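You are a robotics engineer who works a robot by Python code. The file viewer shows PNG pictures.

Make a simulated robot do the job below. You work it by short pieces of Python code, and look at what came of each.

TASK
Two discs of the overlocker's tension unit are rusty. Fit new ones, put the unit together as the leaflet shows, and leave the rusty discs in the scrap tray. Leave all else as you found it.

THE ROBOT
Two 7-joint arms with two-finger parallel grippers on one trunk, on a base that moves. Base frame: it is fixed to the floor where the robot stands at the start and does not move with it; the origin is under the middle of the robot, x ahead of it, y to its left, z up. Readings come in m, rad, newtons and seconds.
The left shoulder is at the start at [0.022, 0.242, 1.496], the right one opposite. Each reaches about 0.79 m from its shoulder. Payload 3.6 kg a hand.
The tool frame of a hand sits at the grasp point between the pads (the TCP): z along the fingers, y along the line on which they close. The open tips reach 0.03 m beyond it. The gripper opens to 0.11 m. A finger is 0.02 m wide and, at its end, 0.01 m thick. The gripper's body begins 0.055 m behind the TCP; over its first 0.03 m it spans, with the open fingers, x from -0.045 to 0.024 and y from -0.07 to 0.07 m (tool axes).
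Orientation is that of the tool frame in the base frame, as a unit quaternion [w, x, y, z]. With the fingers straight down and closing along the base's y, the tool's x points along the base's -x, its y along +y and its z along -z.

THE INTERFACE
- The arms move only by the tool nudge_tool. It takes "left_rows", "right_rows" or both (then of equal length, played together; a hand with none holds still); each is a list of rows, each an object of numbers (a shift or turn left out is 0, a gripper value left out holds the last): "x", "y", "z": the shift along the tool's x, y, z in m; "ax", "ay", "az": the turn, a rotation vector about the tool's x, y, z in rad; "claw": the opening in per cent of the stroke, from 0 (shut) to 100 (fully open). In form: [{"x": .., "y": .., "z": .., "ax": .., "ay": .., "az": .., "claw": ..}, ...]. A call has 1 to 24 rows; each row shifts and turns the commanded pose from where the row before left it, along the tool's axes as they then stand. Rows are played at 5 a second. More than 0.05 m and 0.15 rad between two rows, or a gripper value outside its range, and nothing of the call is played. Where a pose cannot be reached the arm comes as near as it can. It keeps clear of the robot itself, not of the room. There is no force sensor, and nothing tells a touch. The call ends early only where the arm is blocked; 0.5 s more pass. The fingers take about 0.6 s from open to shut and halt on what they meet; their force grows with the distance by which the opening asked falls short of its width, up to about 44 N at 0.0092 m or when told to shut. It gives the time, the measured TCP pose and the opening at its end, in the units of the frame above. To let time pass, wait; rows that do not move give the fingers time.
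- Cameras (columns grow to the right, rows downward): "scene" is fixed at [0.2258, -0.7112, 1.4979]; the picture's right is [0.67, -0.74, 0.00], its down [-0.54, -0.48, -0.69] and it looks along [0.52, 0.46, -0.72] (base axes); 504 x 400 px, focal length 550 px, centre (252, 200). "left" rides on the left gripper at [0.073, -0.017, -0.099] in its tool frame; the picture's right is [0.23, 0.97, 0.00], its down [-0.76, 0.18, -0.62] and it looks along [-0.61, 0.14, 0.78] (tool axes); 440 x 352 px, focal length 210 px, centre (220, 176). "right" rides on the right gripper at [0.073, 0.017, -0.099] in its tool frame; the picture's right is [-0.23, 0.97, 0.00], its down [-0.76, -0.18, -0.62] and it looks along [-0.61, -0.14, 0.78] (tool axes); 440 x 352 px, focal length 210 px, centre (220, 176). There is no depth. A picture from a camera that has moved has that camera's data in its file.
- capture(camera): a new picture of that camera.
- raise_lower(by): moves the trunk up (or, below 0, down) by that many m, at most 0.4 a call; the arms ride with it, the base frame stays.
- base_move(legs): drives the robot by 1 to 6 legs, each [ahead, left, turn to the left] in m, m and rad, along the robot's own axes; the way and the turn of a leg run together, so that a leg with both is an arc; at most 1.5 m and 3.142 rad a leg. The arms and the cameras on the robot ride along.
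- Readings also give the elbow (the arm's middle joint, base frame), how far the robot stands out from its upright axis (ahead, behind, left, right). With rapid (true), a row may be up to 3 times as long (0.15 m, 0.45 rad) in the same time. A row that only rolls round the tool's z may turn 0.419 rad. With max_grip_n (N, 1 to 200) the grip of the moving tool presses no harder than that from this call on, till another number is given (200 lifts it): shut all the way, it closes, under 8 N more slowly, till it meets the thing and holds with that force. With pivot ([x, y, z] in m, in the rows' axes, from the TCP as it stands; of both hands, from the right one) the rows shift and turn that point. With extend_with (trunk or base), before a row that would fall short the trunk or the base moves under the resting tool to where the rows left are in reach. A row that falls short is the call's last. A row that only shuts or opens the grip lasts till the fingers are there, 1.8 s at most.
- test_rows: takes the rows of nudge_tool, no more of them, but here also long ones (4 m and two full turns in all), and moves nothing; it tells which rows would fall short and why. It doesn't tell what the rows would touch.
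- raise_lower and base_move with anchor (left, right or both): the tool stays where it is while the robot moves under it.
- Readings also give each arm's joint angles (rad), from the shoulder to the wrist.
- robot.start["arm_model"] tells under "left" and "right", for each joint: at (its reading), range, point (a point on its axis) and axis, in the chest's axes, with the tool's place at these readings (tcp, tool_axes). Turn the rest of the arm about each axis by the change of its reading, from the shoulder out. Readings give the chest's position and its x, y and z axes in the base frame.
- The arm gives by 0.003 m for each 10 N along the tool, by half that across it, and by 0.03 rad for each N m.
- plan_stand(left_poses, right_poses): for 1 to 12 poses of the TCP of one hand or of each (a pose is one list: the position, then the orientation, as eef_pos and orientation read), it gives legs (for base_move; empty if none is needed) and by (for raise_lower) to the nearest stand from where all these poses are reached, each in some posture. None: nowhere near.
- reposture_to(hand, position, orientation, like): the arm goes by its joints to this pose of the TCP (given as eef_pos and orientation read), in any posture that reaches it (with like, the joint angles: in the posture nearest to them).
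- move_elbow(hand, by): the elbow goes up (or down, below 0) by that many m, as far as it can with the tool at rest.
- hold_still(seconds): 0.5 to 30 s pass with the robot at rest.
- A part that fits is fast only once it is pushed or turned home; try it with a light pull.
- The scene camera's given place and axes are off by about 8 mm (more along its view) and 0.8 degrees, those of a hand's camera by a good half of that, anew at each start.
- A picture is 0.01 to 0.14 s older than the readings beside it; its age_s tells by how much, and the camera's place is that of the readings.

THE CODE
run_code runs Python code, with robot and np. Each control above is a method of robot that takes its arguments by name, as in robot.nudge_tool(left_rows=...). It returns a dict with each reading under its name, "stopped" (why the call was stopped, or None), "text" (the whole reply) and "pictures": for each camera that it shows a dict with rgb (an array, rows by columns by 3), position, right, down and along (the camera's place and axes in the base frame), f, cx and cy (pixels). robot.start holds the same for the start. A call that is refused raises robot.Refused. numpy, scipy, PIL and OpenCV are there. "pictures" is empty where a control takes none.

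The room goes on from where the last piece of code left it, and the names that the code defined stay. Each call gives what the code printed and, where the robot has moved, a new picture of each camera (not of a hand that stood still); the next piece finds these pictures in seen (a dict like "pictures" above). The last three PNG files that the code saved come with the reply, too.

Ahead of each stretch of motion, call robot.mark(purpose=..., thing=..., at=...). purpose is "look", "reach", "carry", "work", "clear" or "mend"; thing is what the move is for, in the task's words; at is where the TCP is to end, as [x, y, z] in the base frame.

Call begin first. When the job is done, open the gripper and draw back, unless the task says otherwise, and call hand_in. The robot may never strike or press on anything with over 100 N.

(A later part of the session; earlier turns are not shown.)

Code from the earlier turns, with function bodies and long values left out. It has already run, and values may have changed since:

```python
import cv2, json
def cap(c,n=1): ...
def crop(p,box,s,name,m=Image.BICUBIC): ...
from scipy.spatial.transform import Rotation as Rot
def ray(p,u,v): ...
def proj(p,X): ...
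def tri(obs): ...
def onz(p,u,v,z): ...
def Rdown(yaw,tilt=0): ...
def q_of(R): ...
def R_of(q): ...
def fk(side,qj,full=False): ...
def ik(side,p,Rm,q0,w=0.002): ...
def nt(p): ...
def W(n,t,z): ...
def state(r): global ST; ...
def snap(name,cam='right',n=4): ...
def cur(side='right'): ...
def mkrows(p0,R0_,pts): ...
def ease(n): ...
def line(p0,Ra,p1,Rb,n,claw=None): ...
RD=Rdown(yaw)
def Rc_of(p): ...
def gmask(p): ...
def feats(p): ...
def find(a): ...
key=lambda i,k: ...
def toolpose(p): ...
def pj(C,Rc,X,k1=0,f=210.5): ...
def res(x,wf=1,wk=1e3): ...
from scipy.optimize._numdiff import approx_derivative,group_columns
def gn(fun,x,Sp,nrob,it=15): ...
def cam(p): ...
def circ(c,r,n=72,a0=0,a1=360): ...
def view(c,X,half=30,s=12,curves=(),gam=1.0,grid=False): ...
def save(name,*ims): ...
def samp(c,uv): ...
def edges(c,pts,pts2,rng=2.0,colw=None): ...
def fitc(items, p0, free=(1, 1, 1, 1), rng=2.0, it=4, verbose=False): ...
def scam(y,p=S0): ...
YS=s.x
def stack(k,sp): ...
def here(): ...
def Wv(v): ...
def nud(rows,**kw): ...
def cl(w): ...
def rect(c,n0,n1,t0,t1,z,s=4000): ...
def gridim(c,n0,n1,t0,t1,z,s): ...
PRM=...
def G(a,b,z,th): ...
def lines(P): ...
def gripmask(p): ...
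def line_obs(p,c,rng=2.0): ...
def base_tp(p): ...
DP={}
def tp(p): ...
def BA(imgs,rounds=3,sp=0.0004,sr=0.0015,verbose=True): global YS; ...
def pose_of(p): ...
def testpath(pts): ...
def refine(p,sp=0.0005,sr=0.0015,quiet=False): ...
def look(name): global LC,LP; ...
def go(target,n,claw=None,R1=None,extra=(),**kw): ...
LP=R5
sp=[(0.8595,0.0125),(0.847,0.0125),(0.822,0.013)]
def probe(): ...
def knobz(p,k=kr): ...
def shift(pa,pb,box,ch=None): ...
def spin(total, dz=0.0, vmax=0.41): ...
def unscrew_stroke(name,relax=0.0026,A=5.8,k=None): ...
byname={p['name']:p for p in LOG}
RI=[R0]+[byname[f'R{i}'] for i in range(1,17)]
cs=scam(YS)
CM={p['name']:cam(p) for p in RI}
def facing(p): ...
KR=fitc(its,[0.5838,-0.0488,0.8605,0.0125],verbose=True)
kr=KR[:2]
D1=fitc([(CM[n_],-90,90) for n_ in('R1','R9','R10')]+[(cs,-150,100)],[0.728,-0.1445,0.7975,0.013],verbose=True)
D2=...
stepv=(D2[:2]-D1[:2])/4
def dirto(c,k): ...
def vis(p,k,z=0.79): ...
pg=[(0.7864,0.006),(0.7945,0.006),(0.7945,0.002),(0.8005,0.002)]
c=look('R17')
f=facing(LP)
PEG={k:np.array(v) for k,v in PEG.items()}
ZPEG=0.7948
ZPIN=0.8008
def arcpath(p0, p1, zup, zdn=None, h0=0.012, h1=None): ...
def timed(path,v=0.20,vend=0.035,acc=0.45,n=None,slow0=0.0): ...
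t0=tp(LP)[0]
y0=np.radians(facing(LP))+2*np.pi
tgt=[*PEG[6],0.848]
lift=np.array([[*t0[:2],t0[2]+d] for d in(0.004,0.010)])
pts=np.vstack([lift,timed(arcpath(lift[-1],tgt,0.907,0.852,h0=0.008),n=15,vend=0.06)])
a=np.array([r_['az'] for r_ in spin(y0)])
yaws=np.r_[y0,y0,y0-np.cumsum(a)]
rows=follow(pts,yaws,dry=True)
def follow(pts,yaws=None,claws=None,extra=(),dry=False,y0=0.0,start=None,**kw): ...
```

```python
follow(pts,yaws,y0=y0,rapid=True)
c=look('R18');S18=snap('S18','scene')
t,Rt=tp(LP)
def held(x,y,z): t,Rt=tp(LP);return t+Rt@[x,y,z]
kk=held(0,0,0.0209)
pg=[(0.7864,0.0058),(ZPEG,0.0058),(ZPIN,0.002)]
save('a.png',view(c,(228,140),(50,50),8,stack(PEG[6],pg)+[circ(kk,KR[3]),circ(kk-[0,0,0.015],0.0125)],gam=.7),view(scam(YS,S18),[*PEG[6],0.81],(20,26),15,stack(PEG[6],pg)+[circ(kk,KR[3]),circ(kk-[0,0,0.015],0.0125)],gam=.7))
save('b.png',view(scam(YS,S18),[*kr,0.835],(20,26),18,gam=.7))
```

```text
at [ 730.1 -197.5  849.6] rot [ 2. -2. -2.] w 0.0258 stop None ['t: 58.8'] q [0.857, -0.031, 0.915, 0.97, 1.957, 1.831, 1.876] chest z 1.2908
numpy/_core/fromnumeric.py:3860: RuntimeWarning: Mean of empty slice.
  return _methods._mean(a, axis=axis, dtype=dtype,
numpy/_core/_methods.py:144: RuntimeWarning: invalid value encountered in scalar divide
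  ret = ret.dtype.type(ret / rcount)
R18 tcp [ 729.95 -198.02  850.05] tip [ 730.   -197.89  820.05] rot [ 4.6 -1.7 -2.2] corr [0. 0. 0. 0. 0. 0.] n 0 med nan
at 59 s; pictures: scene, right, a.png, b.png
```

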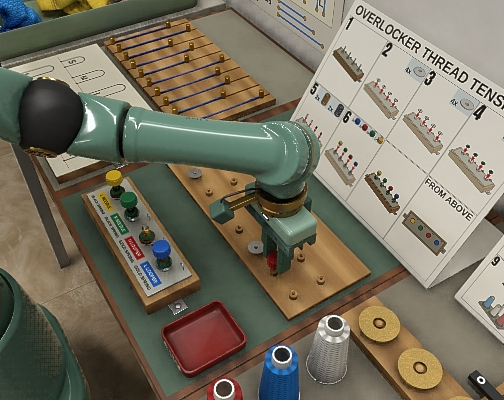

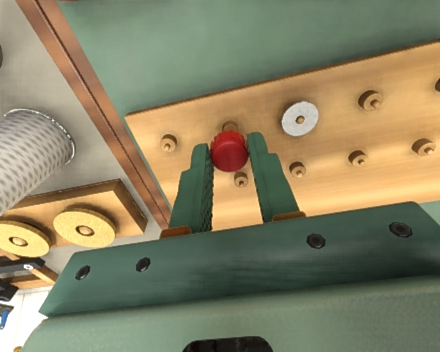

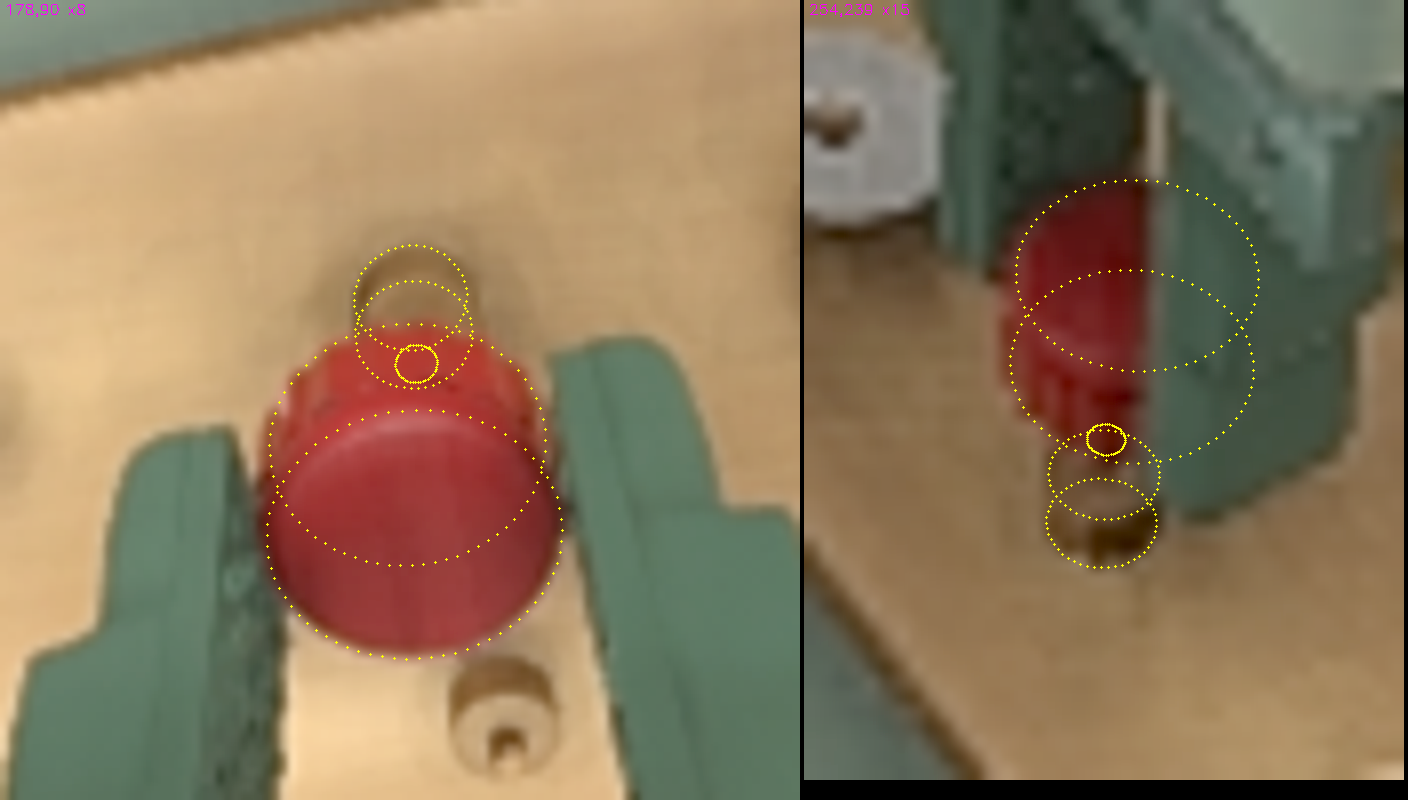

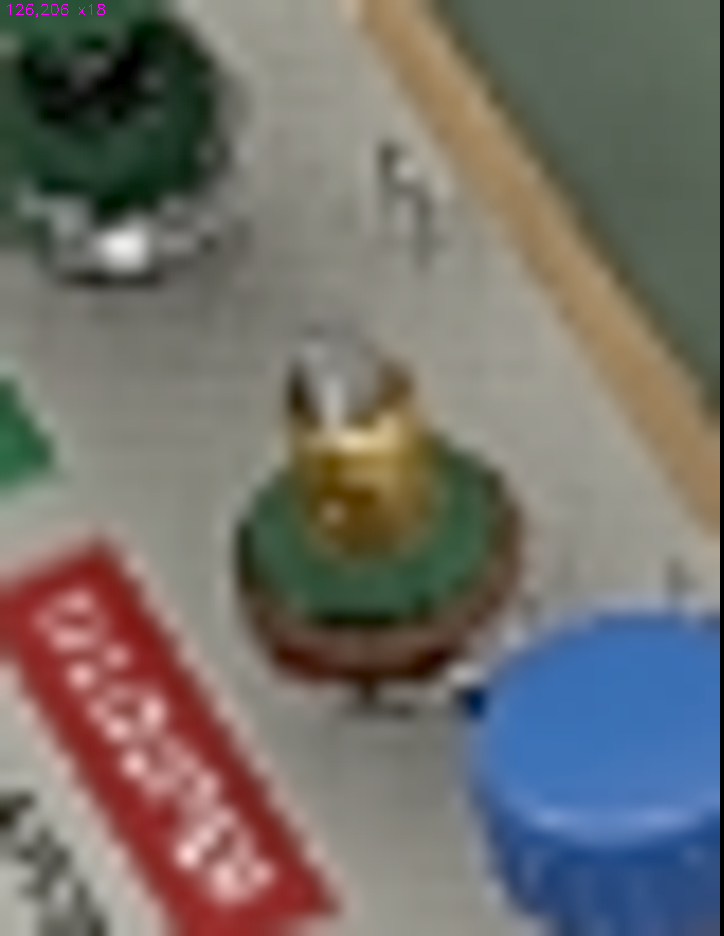

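```python
PEGB={i:PEG[i]+np.array([0.0523,-0.00056]) for i in range(8)}
OCC={1:'disc',5:'disc'}
def stackmask(c,uv,ok):
    items=[(G(0.584,PRM['lb']+k*PRM['ls'],0.,PRM['th']),0.0155,0.815,0.863) for k in(-1,0,1,2)]
    items+=[(PEG[i],0.015,0.794,0.80 if v in('disc','washer') else 0.82) for i,v in OCC.items()]
    for ctr,r_,z0,z1 in items:
        P=np.vstack([circ([*ctr[:2],z],r_,16) for z in(z0,z1)])
        if ((P-c['position'])@c['along']).min()<0.01: continue
        hull=cv2.convexHull(np.float32(proj(c,P)))
        ok&=np.array([cv2.pointPolygonTest(hull,(float(a),float(b)),False)<0 for a,b in uv])
    return ok
def inview(p,c,X,uv):
    H_,W_=c['rgb'].shape[:2]
    ok=(uv[:,0]>4)&(uv[:,0]<W_-4)&(uv[:,1]>4)&(uv[:,1]<H_-4)&((X-c['position'])@c['along']>0.02)
    if p['cam']=='right':
        m=gripmask(p)
        if p['w']<0.0275: cv2.circle(m,(229,146),26,0,-1)
        ok&=m[np.clip(uv[:,1].astype(int),0,351),np.clip(uv[:,0].astype(int),0,439)]>0
    return ok
def line_obs(p,c,rng=2.0):
    X,D,tag,lid=lines(PRM);uv=proj(c,X)
    e,nn,ok,g=edges(c,X,X+D*1e-3,rng)
    ok&=inview(p,c,X,uv)&(g>1.0);ok=stackmask(c,uv,ok)
    return np.where(ok)[0],e[ok],nn[ok]
def peg_obs(p,c,rng):
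    Xs=[];Es=[];Ns=[]
    for k in [PEG[i] for i in range(8) if i not in OCC]+list(PEGB.values()):
        a=dirto(c,k)
        for z,sg in((0.7948,1),(0.7874,-1)):
            X=circ([*k,z],0.006,10,a-60,a+60);e,nn,ok,g=edges(c,X,circ([*k,z],0.006,10,a-59.5,a+60.5),min(rng,2),(sg,sg,sg))
            uv=proj(c,X);ok&=inview(p,c,X,uv)&(g>2);ok=stackmask(c,uv,ok);Xs.append(X[ok]);Es.append(e[ok]);Ns.append(nn[ok])
    return np.vstack(Xs),np.vstack(Es),np.vstack(Ns)
def refine(p,sp=0.0008,sr=0.0015,quiet=False):
    d=np.zeros(6)
    for rd in range(3):
        DP[p['name']]=d;c=cam(p);rng=3.0 if rd==0 else 1.3;i,e,nn=line_obs(p,c,rng);X=lines(PRM)[0][i]
        X2,e2,n2=peg_obs(p,c,rng);X=np.vstack([X,X2]);e=np.vstack([e,e2]);nn=np.vstack([nn,n2]);m=len(X)
        for it in range(4):
            def f(d):
                DP[p['name']]=d;return np.r_[((proj(cam(p),X)-e)*nn).sum(1)/0.35,d[:3]/sp,d[3:]/sr]
            r_=f(d);J=approx_derivative(f,d,abs_step=1e-6,method='2-point');w=np.ones(len(r_));w[:m]=1/(1+(r_[:m]/(0.8 if rd else 2))**2)
            A=J.T@(J*w[:,None]);d=d-np.linalg.solve(A,J.T@(w*r_))
    DP[p['name']]=d;t,Rt=tp(p)
    if not quiet: print(p['name'],'tcp',(t*1000).round(2),'tip',((t+Rt[:,2]*0.03)*1000).round(2),'rot',((Rot.from_matrix(Rt)*Rdown(0).inv()).as_rotvec()*1000).round(1),'corr',(d*1000).round(1),'n',len(i),len(X2),'med',(np.median(np.abs(r_[:m]))*.35).round(2))
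    return cam(p)
# back row positions from earlier views
for i in (2,3,4,5,6):
    cams=[CM[p['name']] for p in RI[1:] if vis(p,PEGB[i]) and p['name'] not in('R7','R8','R13','R14','R15')]+[cs]
    t2=fitc([(c,dirto(c,PEGB[i])-60,dirto(c,PEGB[i])+60,(1,1,1)) for c in cams],[*PEGB[i],0.7948,0.006],(1,1,0,0),rng=1.5);print(i,len(cams),(t2[:2]-PEGB[i])*1000)
c=LC=refine(LP)
kk=held(0,0,0.0209)
print('knob',fitc([(c,-50,50)],[*kk,KR[3]],(1,1,0,0))*1000,kk*1000,'peg',fitc([(c,120,240,(1,1,1))],[*PEG[6],ZPEG,0.006],(1,1,0,0))*1000)
save('a.png',view(c,(250,135),(110,50),6,sum([stack(PEG[i],pg) for i in (4,6,7)],[])+stack(PEGB[6],pg)+[circ(kk,KR[3]),circ([*PEG[5],0.7985],0.0131)],gam=.7))
```

```text
2 2 [0.1714 0.1776]
3 5 [-0.063   0.0686]
4 5 [0.0883 0.1392]
5 4 [0.304  0.2919]
6 3 [-0.0655  0.1433]
R18 tcp [ 730.35 -198.58  849.18] tip [ 730.39 -198.46  819.18] rot [ 3.9 -1.1  0.9] corr [ 0.4 -0.6 -0.9 -0.7  0.5  3.1] n 41 104 med 0.1
knob [ 730.1749 -198.6365  828.2832   12.3355] [ 730.3766 -198.4991  828.2832] peg [ 728.0327 -196.0377  794.8       6.    ]
at 59 s; pictures: a.png
```

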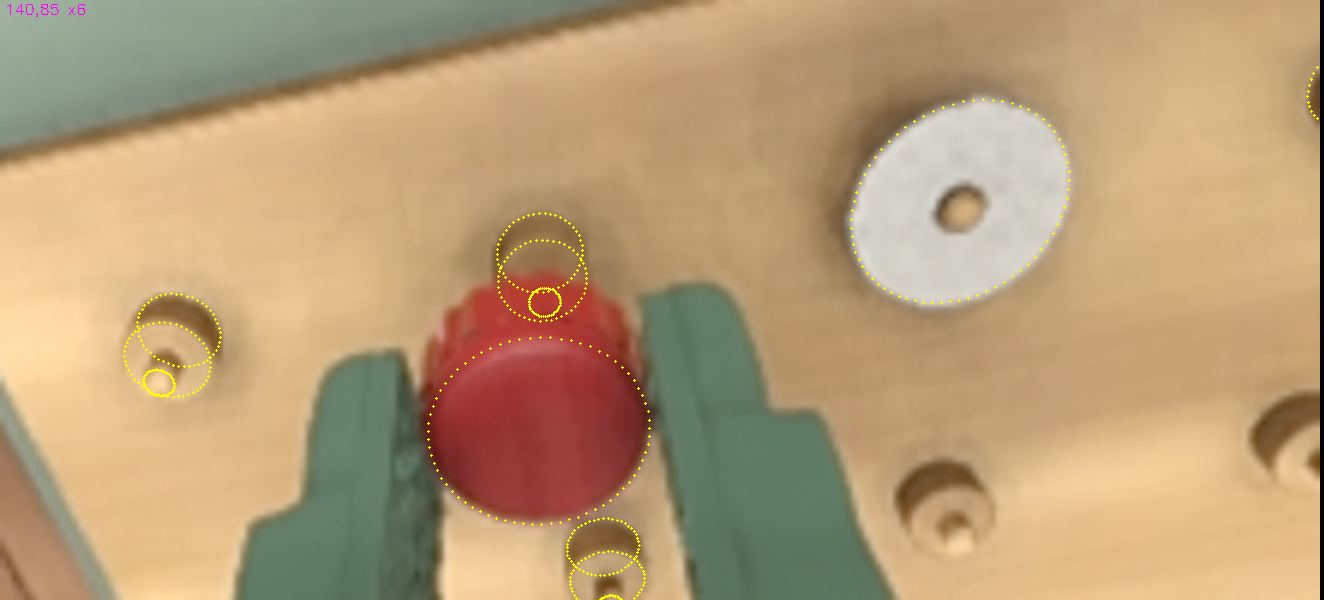

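```python
def step(d,n=3,lat=0.6,extra=(),claws=None,y0=0.0,**kw):
    # relative move (ntz); the sideways part is done in the first share `lat` of it
    t=tp(LP)[0];d=np.array(d,float);s=ease(n);sl=np.clip(np.arange(1,n+1)/n/lat,0,1)
    pts=np.array([t+[d[0]*b,d[1]*b,d[2]*a] for a,b in zip(s,sl)])
    print('aim',((t+d)*1000).round(2));return follow(pts,claws=claws,extra=extra,y0=y0,**kw)
step([-0.0018,0.0025,-0.0095])
c=look('R19');kk=held(0,0,0.0209)
print('knob',fitc([(c,-50,50)],[*kk,KR[3]],(1,1,0,0))*1000)
save('a.png',view(c,(228,145),(50,40),10,stack(PEG[6],pg)+[circ(kk,KR[3])],gam=.7))
```

```text
aim [ 728.55 -196.08  839.68]
at [ 725.1 -194.7  839.7] rot [ 2. -2.  0.] w 0.0258 stop None ['t: 59.7'] q [0.841, -0.042, 0.923, 0.965, 1.972, 1.798, 1.894] chest z 1.2908
R19 tcp [ 726.88 -194.33  838.5 ] tip [ 726.92 -194.23  808.5 ] rot [ 3.5 -1.4  1.4] corr [ 1.2 -1.2 -0.6 -0.8  0.7 -0.2] n 40 100 med 0.11
knob [ 726.7305 -194.3542  817.6004   12.3355]
at 60 s; pictures: scene, right, a.png
```

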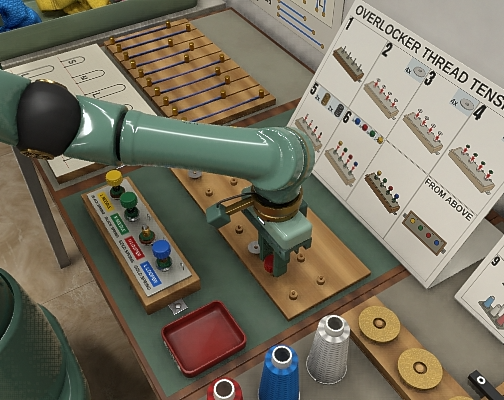

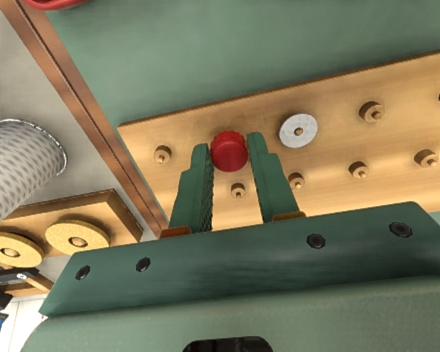

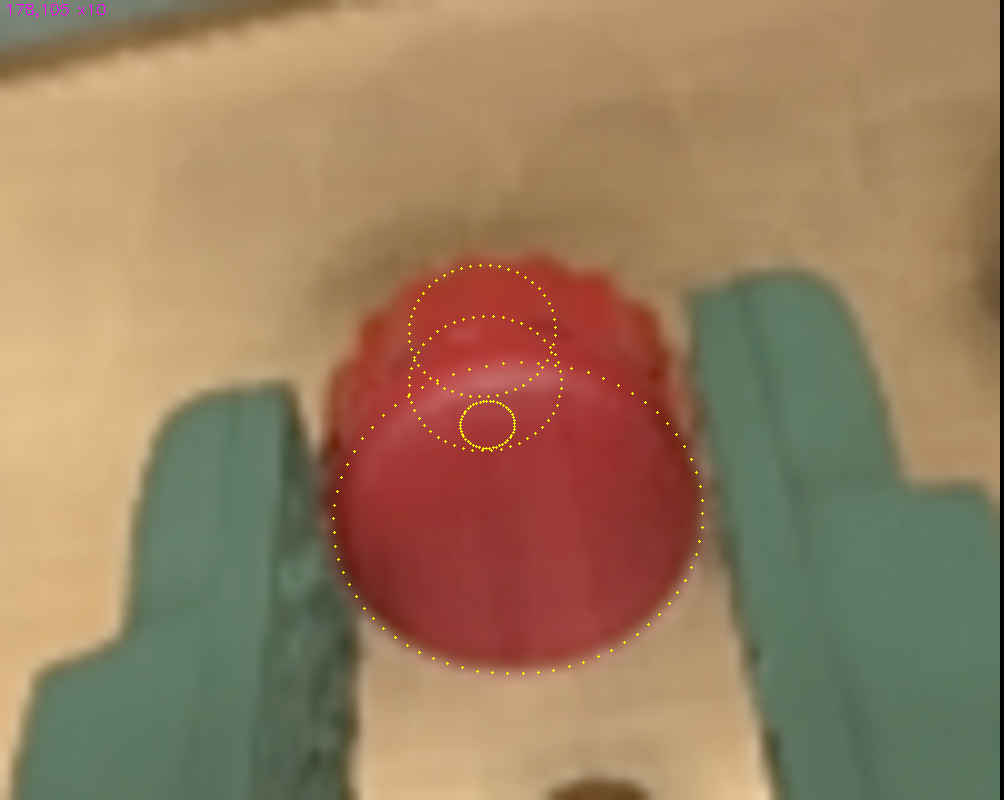

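```python
CMD=np.array([0.7267,-0.1940,0.8382]);CY=0.0;ERR=[]
def play(pts,yaws=None,claws=None,extra=(),**kw):
    # absolute aims, from the tracked aim CMD
    global CMD,CY
    r=follow(np.array(pts,float),yaws,claws,extra,y0=CY,start=CMD,**kw)
    if r['stopped']: print('STOPPED',r['text'])
    CMD=np.array(pts[-1],float);CY=CY if yaws is None else yaws[-1];return r
def look(name):
    global LP,LC
    LP=snap(name);LC=refine(LP);t,Rt=tp(LP);e=t+Rt[:,2]*0.03-(CMD-[0,0,0.03]);ERR.append((name,CMD.copy(),e));print('  aim',(CMD*1000).round(2),'tip err',(e*1000).round(2));return LC
k=PEG[6]+[0.0001,0]
play([[*k,0.838],[*k,0.837],[*k,0.835],[*k,0.8325],[*k,0.8308]])
c=look('R20');kk=held(0,0,0.0209)
print('knob',fitc([(c,-50,50)],[*kk,KR[3]],(1,1,0,0))*1000)
S=snap('S20','scene')
save('a.png',view(c,(228,145),(50,40),8,stack(PEG[6],pg)+[circ(kk,KR[3])],gam=.7),view(scam(YS,S),[*PEG[6],0.80],(20,21),15,gam=.7))
```

```text
at [ 728.3 -196.3  833.7] rot [ 2. -2.  0.] w 0.0258 stop None ['t: 60.8'] q [0.853, -0.019, 0.932, 0.908, 1.988, 1.756, 1.925] chest z 1.2909
R20 tcp [ 729.28 -197.31  832.73] tip [ 729.36 -197.21  802.73] rot [ 3.4 -2.4  1.2] corr [ 0.7 -1.7  0.5 -0.   0.4  0.6] n 39 94 med 0.11
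  aim [ 728.6 -196.2  830.8] tip err [ 0.76 -1.01  1.93]
knob [ 729.1175 -197.3787  811.8327   12.3355]
at 61 s; pictures: scene, right, a.png
```

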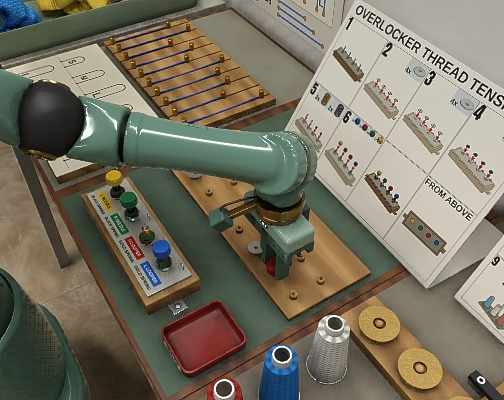

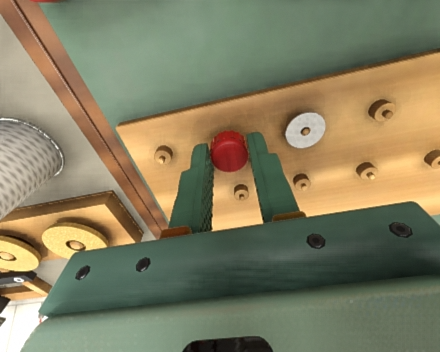

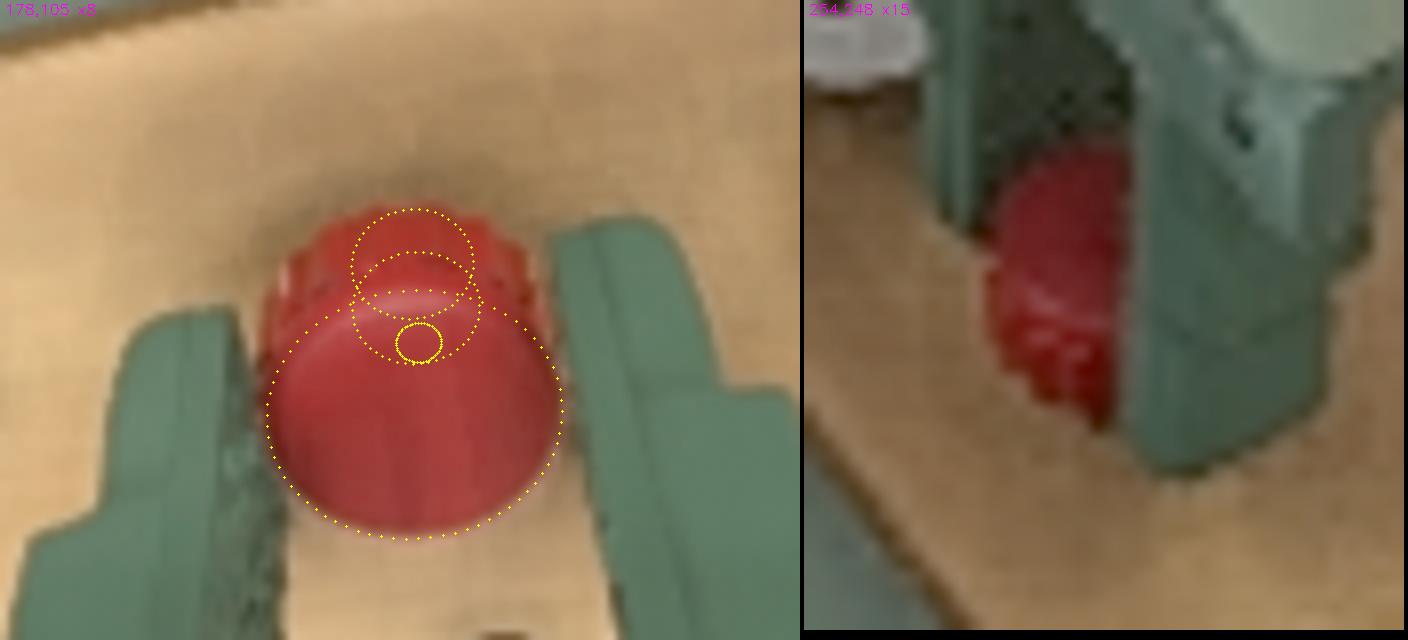

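```python
def travel(tgt,zup,zdn,w1=None,wat=0.35,pre=(),h0=0.008,h1=None,v=0.2,slow0=0.0,**kw):
    pts=timed(arcpath(CMD,tgt,zup,zdn,h0=h0,h1=h1),v=v,slow0=slow0);n=len(pts)
    claws=[None]*n
    if w1 is not None: claws=[None if (i<wat*n) else cl(w1) for i in range(n)]
    P=[CMD.copy() for _ in pre]+list(pts);Cw=[None if w is None else cl(w) for w in pre]+claws
    print(len(P),'rows');return play(P,claws=Cw,**kw)
robot.mark(purpose='clear',thing='red knob on its peg',at=W(*PEG[6],0.85).tolist())
play([CMD+[0,0,0.0008],CMD+[0,0,0.0008]],claws=[None,cl(0.036)])
OCC[6]='knob'
robot.mark(purpose='reach',thing='gold spring on the red post',at=W(*kr,0.885).tolist())
travel([*kr,0.885],0.85,0.893,w1=0.024,h0=0.022,h1=0.915)
c=look('R21');S=snap('S21','scene')
sp2=[(0.850,0.0025),(0.844,0.006),(0.826,0.006),(0.826,0.0102),(0.822,0.013)]
save('a.png',view(c,[*kr,0.835],(28,32),12,gam=.7),view(c,[*kr,0.835],(28,32),12,stack(kr,sp2),gam=.7))
cS=scam(YS,byname.get('S18',S18))
save('b.png',view(cS,[*kr,0.833],(14,18),20,gam=.7),view(cS,[*kr,0.833],(14,18),20,stack(kr,sp2),gam=.7))
save('c.png',view(scam(YS,S),[*PEG[6],0.80],(20,21),15,stack(PEG[6],[(0.8118,KR[3]),(0.7968,0.0128)]),gam=.7))
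```

```text
at [ 729.  -197.6  833.7] rot [2. 0. 0.] w 0.0354 stop None ['t: 61.6'] q [0.855, -0.017, 0.932, 0.901, 1.99, 1.751, 1.93] chest z 1.2908
8 rows
at [582.4 -52.3 884.9] rot [ 1. -6. -2.] w 0.0239 stop None ['t: 64.6'] q [0.117, 0.204, -0.037, 1.953, 2.292, 2.613, 2.187] chest z 1.2911
R21 tcp [581.97 -52.16 883.87] tip [582.08 -52.17 853.87] rot [-0.6 -3.7  1.2] corr [ 0.2  0.1  0.2  1.5 -0.5 -0.3] n 262 46 med 0.1
  aim [584.2  -48.85 885.  ] tip err [-2.12 -3.32 -1.13]
at 65 s; pictures: scene, right, a.png, b.png, c.png
```

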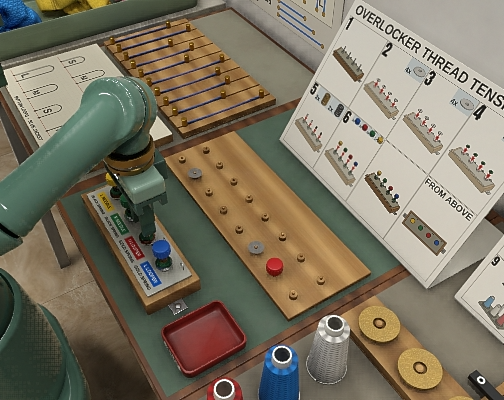

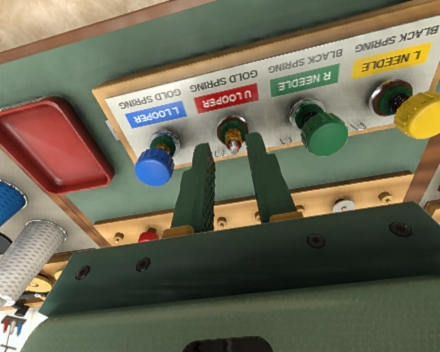

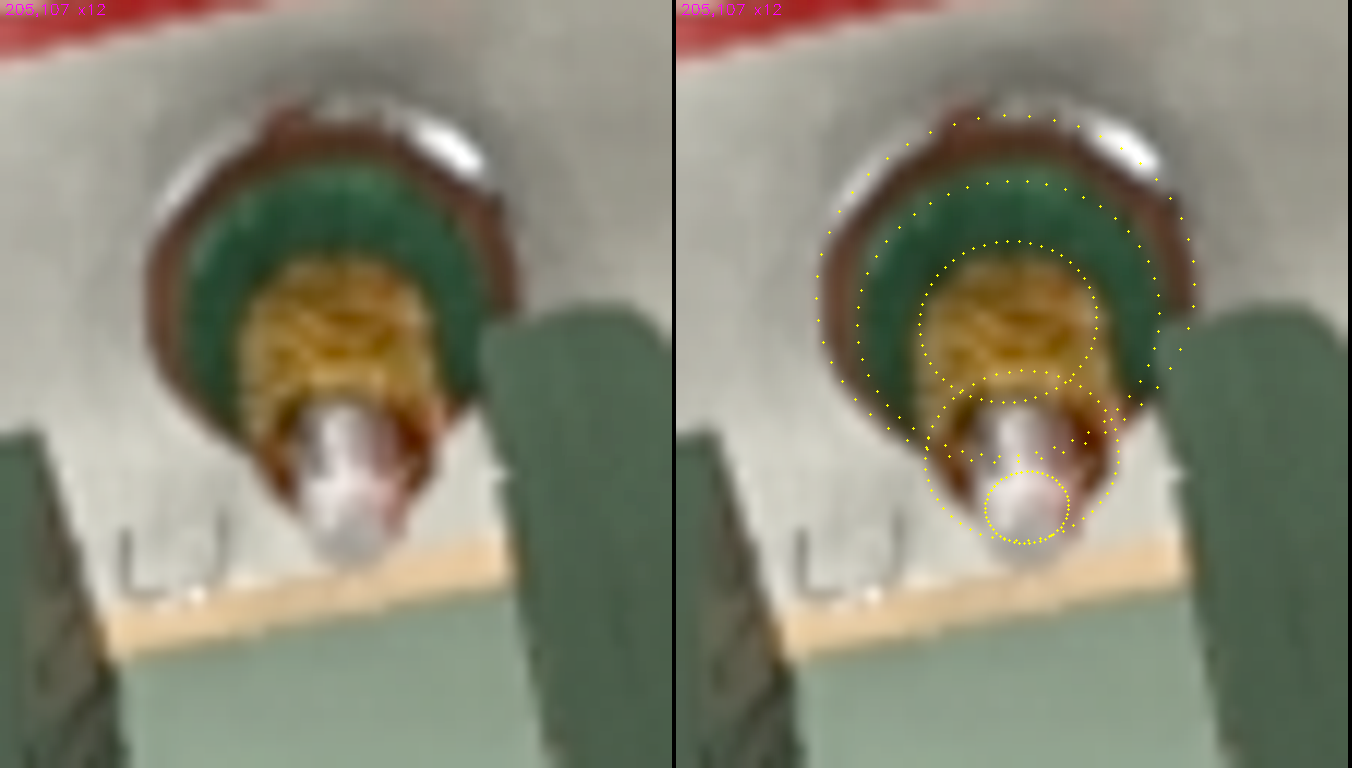

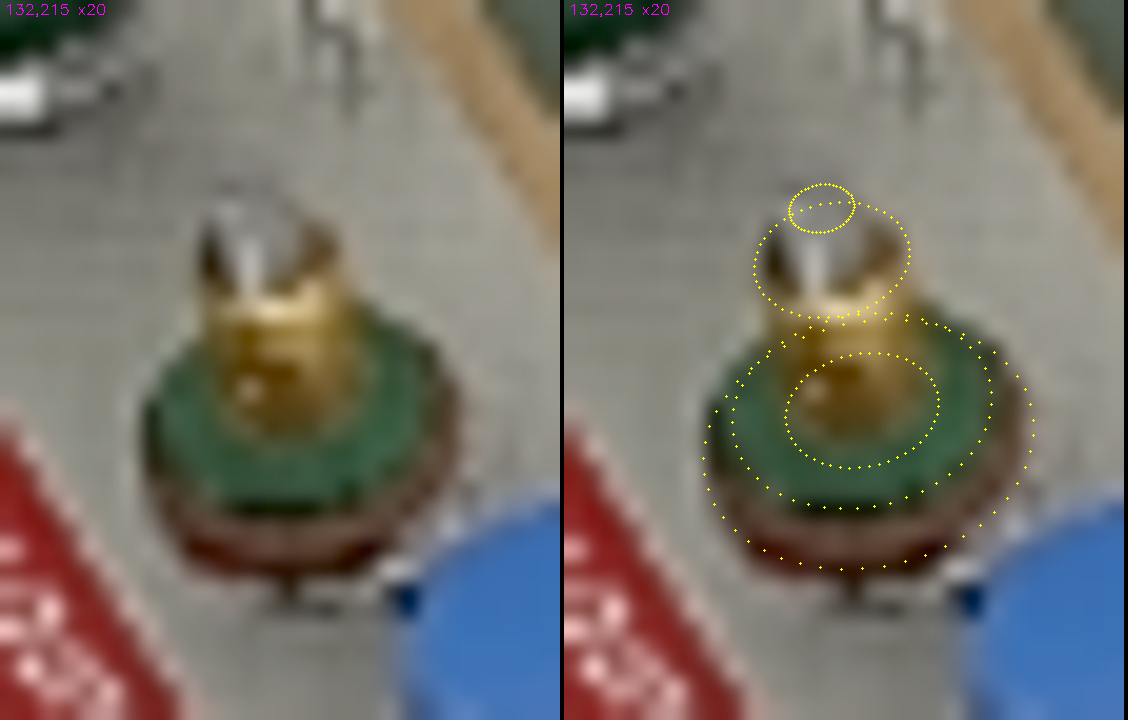

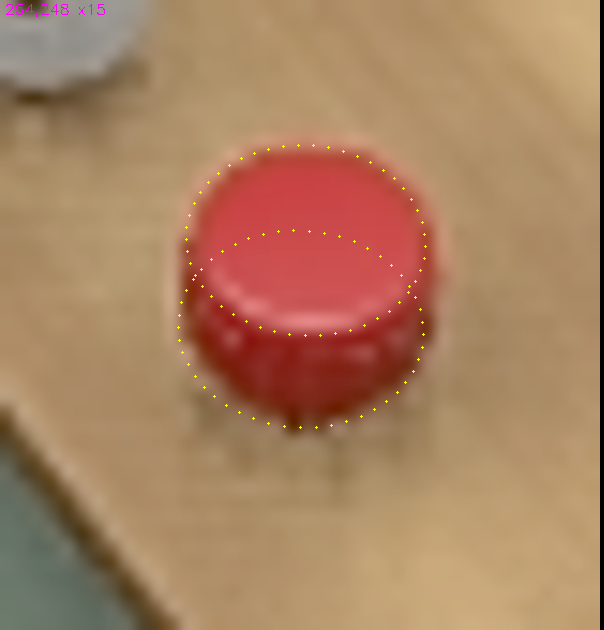

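```python
c=look('R21b')
def descend(tgt,v=0.06,vend=0.02,claws=None,**kw):
    tgt=np.array(tgt,float);L=abs(CMD[2]-tgt[2]);pts=timed(np.linspace(CMD,tgt,50),v=v,vend=vend,acc=0.15)
    f=np.clip(np.abs(pts[:,2]-CMD[2])/max(1e-6,min(0.4*L,0.004)),0,1)[:,None];pts[:,:2]=CMD[:2]+(tgt-CMD)[:2]*f
    return play(pts,claws=claws if claws is None else [claws]*len(pts),**kw)
descend([kr[0]+0.0007,kr[1]+0.001,0.8615])
c=look('R22')
save('a.png',view(c,[*kr,0.835],(45,36),12,stack(kr,sp2),gam=.7))
```

```text
R21b tcp [581.96 -52.14 883.9 ] tip [582.07 -52.16 853.9 ] rot [-0.6 -3.6  1.2] corr [ 0.2  0.1  0.2  1.4 -0.4 -0.4] n 262 46 med 0.1
  aim [584.2  -48.85 885.  ] tip err [-2.13 -3.31 -1.1 ]
at [584.9 -50.9 861.7] rot [ 1. -4. -2.] w 0.0239 stop None ['t: 65.7'] q [0.105, 0.115, 0.017, 1.885, 2.3, 2.471, 2.199] chest z 1.2911
R22 tcp [584.48 -50.13 860.64] tip [584.58 -50.15 830.64] rot [-0.4 -3.4  1.3] corr [-0.7 -0.  -0.4  0.9 -0.3 -0.8] n 233 0 med 0.1
  aim [584.9  -47.85 861.5 ] tip err [-0.32 -2.29 -0.86]
at 66 s; pictures: scene, right, a.png
```

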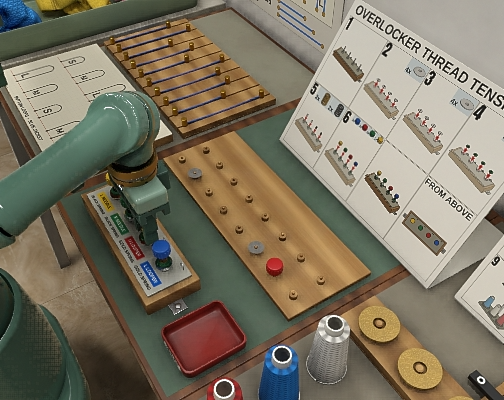

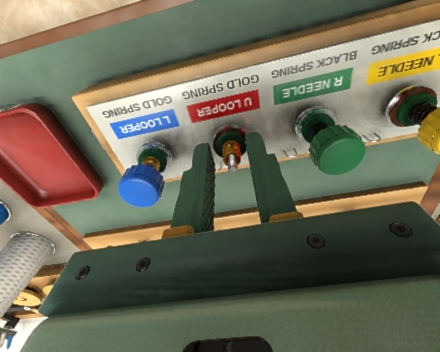

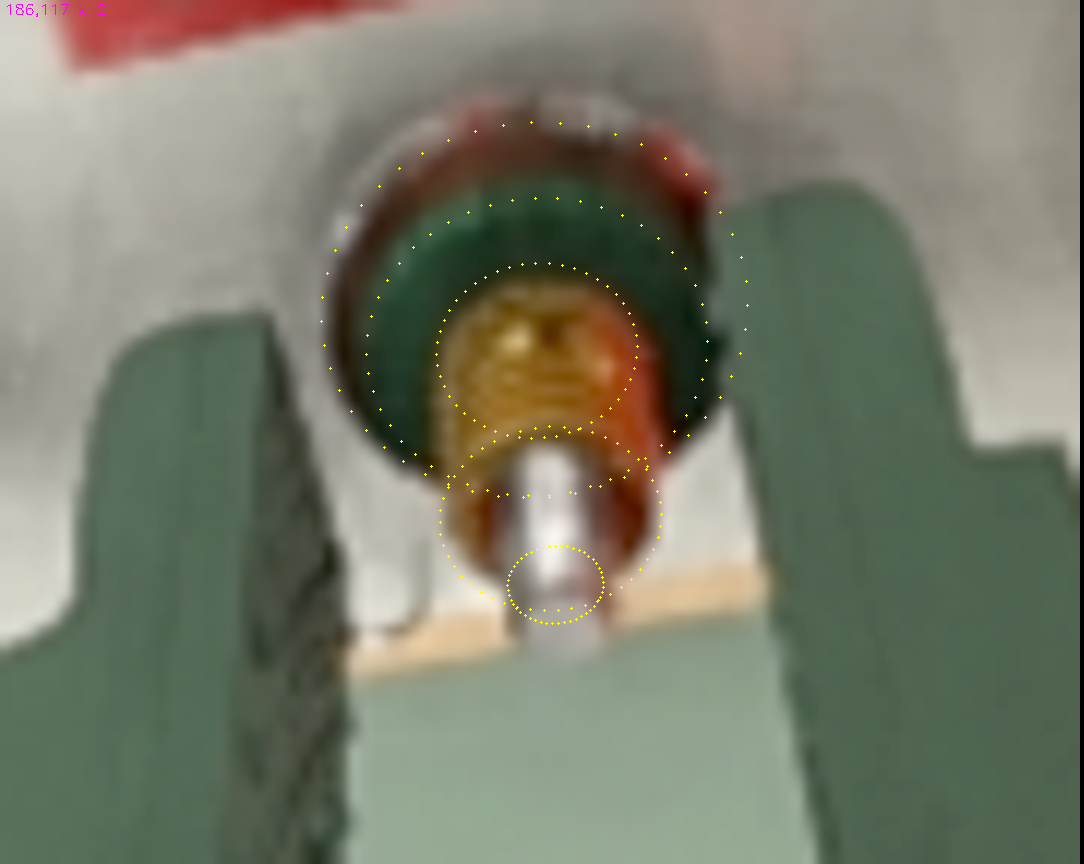

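```python
def tip(p=None,z=0.03):
    t,Rt=tp(p or LP);return t+Rt[:,2]*z
def grip(k,zt,force,gain=0.9,wpre=None):
    d=(np.array([*k,zt])-tip())*gain;print('shift',(d*1000).round(2))
    tgt=CMD+d
    play([tgt,tgt],claws=[wpre and cl(wpre),0],max_grip_n=force)
def intool(X,p=None):
    t,Rt=tp(p or LP);return Rt.T@(np.asarray(X)-t)
grip(kr,0.8307,10,wpre=0.018)
c=look('R23');print(intool([*kr,0.8265])*1000)
save('a.png',view(c,[*kr,0.835],(45,36),12,stack(kr,sp2),gam=.7))
```

```text
shift [-0.34  1.16  0.05]
at [583.7 -49.4 862.5] rot [0. 0. 0.] w 0.0123 stop None ['t: 67.4'] q [0.106, 0.117, 0.01, 1.887, 2.293, 2.482, 2.197] chest z 1.2911
R23 tcp [584.54 -48.8  861.52] tip [584.57 -48.84 831.52] rot [-1.3 -1.   1. ] corr [-0.  -0.3 -1.8 -1.3  0.6  1.9] n 243 0 med 0.1
  aim [584.55 -46.69 861.55] tip err [ 0.02 -2.15 -0.04]
[ 0.3779 -0.0076 35.0186]
at 67 s; pictures: scene, right, a.png
```

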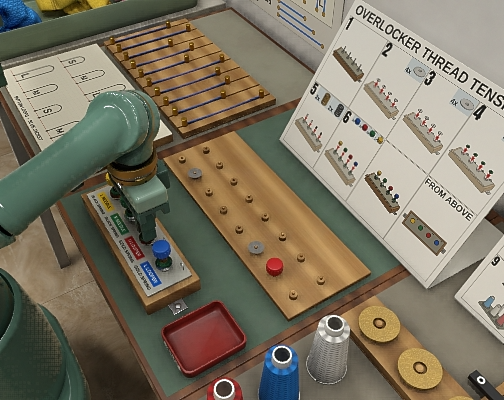

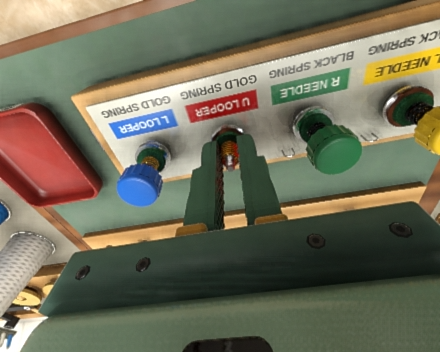

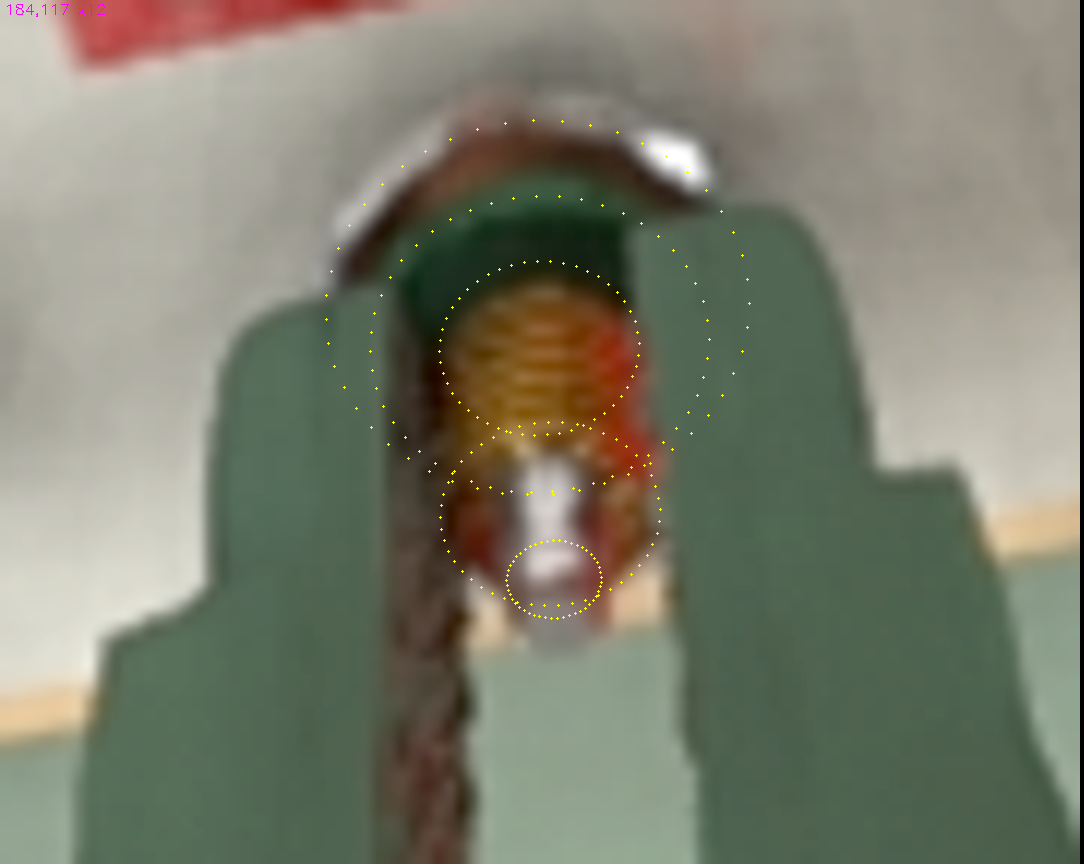

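```python
def carry(tgt,zup,zdn,vl=0.07,v=0.2,h0=0.006,h1=None,claws=None,**kw):
    # slow straight lift, arch, slow last stretch
    path=arcpath(CMD,tgt,zup,zdn,h0=h0,h1=h1);d=np.r_[0,np.cumsum(np.linalg.norm(np.diff(path,axis=0),axis=1))];L=d[-1];s=np.linspace(0,L,800)
    l0=max(zup-CMD[2],0);l1=zdn-tgt[2]
    vv=np.minimum(v,np.sqrt(vl**2+2*0.5*np.maximum(s-l0,0)));vv=np.minimum(vv,np.sqrt(0.02**2+2*0.25*s))
    vv=np.minimum(vv,np.sqrt(0.04**2+2*0.35*np.maximum(L-l1-s,0)));vv=np.minimum(vv,np.sqrt(0.012**2+2*0.12*(L-s))+10*np.maximum(L-l1-s,0))
    t=np.r_[0,np.cumsum(np.diff(s)/((vv[1:]+vv[:-1])/2))];n=int(np.ceil(t[-1]/0.2));ss=np.interp(np.arange(1,n+1)/n*t[-1],t,s)
    pts=np.stack([np.interp(ss,d,path[:,k]) for k in range(3)],1)
    cw=None if claws is None else [None if (q_<claws[0]*L) else cl(claws[1]) for q_ in ss]
    print(n,'rows');return play(pts,claws=cw,**kw)
robot.mark(purpose='carry',thing='gold spring to a peg',at=W(*PEG[4],0.830).tolist())
carry([PEG[4][0]-0.0003,PEG[4][1]+0.001,0.841],0.896,0.851)
c=look('R24');S=snap('S24','scene')
def heldst(x,y,sp): return [circ(held(x,y,z),r_,50) for z,r_ in sp]
hs=[(0.035,0.006),(0.018,0.006)]
save('a.png',view(c,(228,140),(36,40),9,gam=.7),view(c,(228,140),(36,40),9,stack(PEG[4],pg)+heldst(0.0004,0,hs),gam=.7))
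sp3=[(0.8525,0.002),(0.827,0.003),(0.827,0.0095),(0.823,0.0127)]
save('b.png',view(scam(YS,S),[*kr,0.833],(14,18),20,gam=.7),view(scam(YS,S),[*kr,0.833],(14,18),20,stack(kr,sp3),gam=.7))
```

```text
11 rows
at [729.5 -93.3 841.7] rot [0. 0. 0.] w 0.0123 stop None ['t: 70.2'] q [0.593, 0.047, 0.199, 1.141, 2.398, 2.042, 2.255] chest z 1.2905
R24 tcp [729.3  -93.04 839.63] tip [729.34 -93.05 809.63] rot [-0.5 -1.3  1.9] corr [ 0.3 -0.7 -0.4 -1.2 -0.1  1.3] n 49 157 med 0.1
  aim [729.2 -90.7 841. ] tip err [ 0.14 -2.35 -1.37]
at 70 s; pictures: scene, right, a.png, b.png
```

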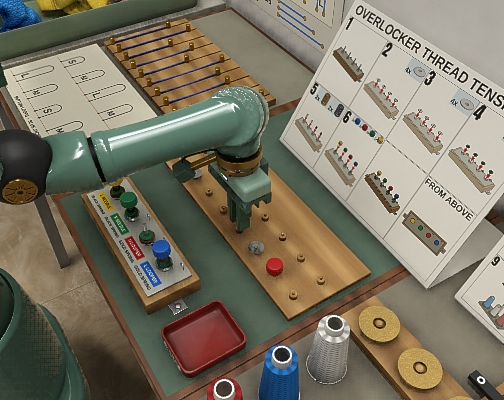

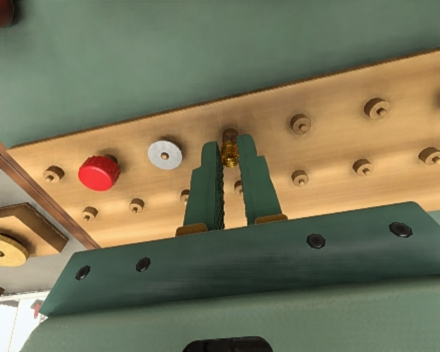

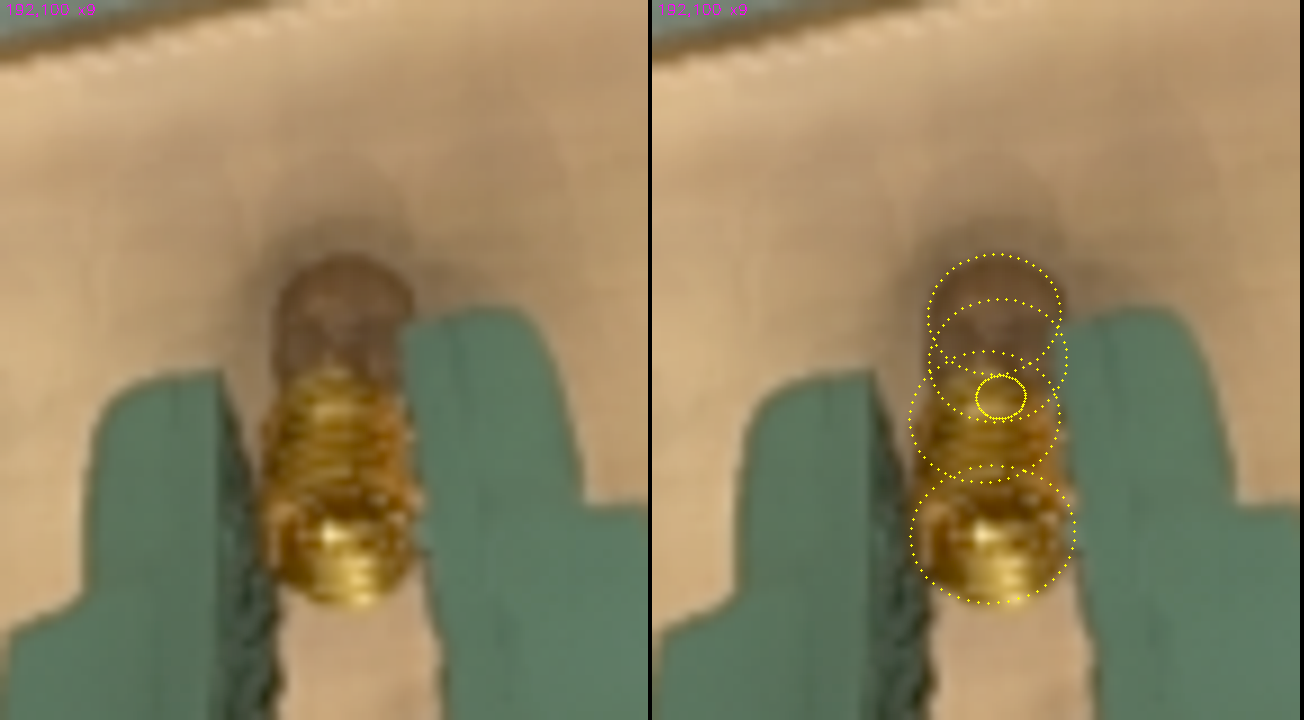

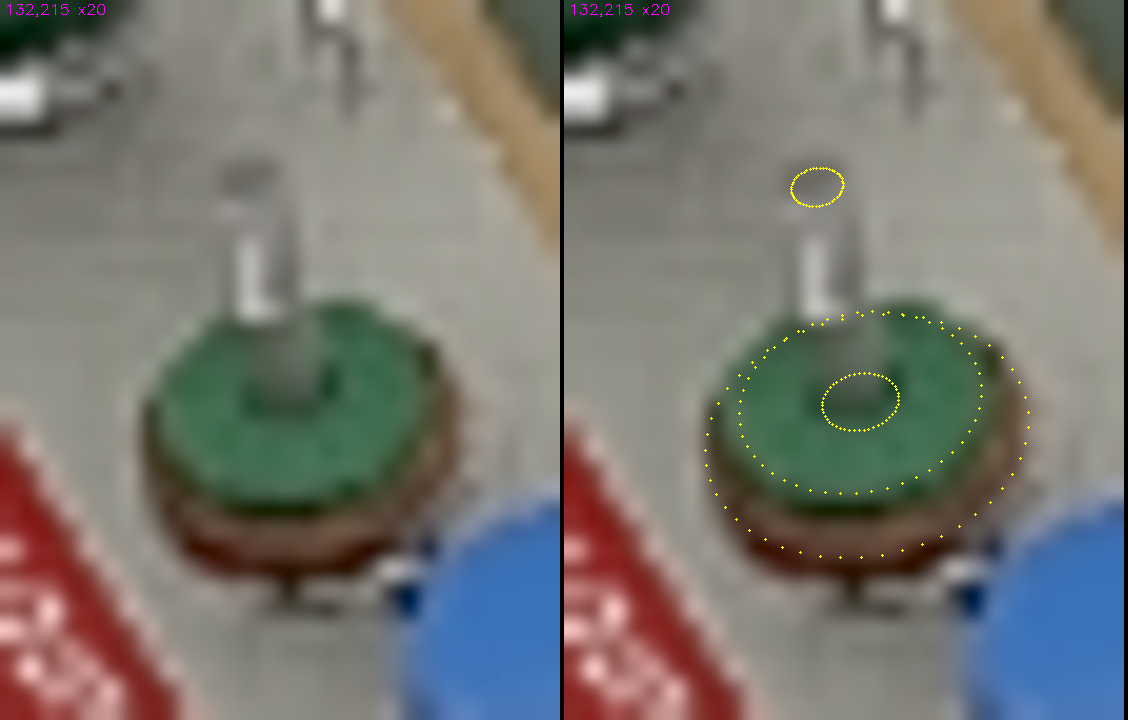

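```python
CMD=CMD+[0,-0.00225,-0.0007]
descend([PEG[4][0]+0.0004,PEG[4][1],0.8283],v=0.03,vend=0.012)
c=look('R25');S=snap('S25','scene')
save('a.png',view(c,(228,140),(36,40),9,gam=.7),view(c,(228,140),(36,40),9,stack(PEG[4],pg)+heldst(0.0004,0,hs),gam=.7))
```

```text
at [729.  -91.1 830. ] rot [0. 0. 0.] w 0.0123 stop None ['t: 71.0'] q [0.602, 0.033, 0.218, 1.098, 2.405, 1.984, 2.279] chest z 1.2905
R25 tcp [730.68 -90.8  829.23] tip [730.74 -90.82 799.23] rot [-0.5 -2.   1.1] corr [ 1.1 -0.6 -1.   0.2 -0.1  1.6] n 39 151 med 0.1
  aim [729.9 -91.7 828.3] tip err [0.84 0.88 0.93]
at 71 s; pictures: scene, right, a.png
```

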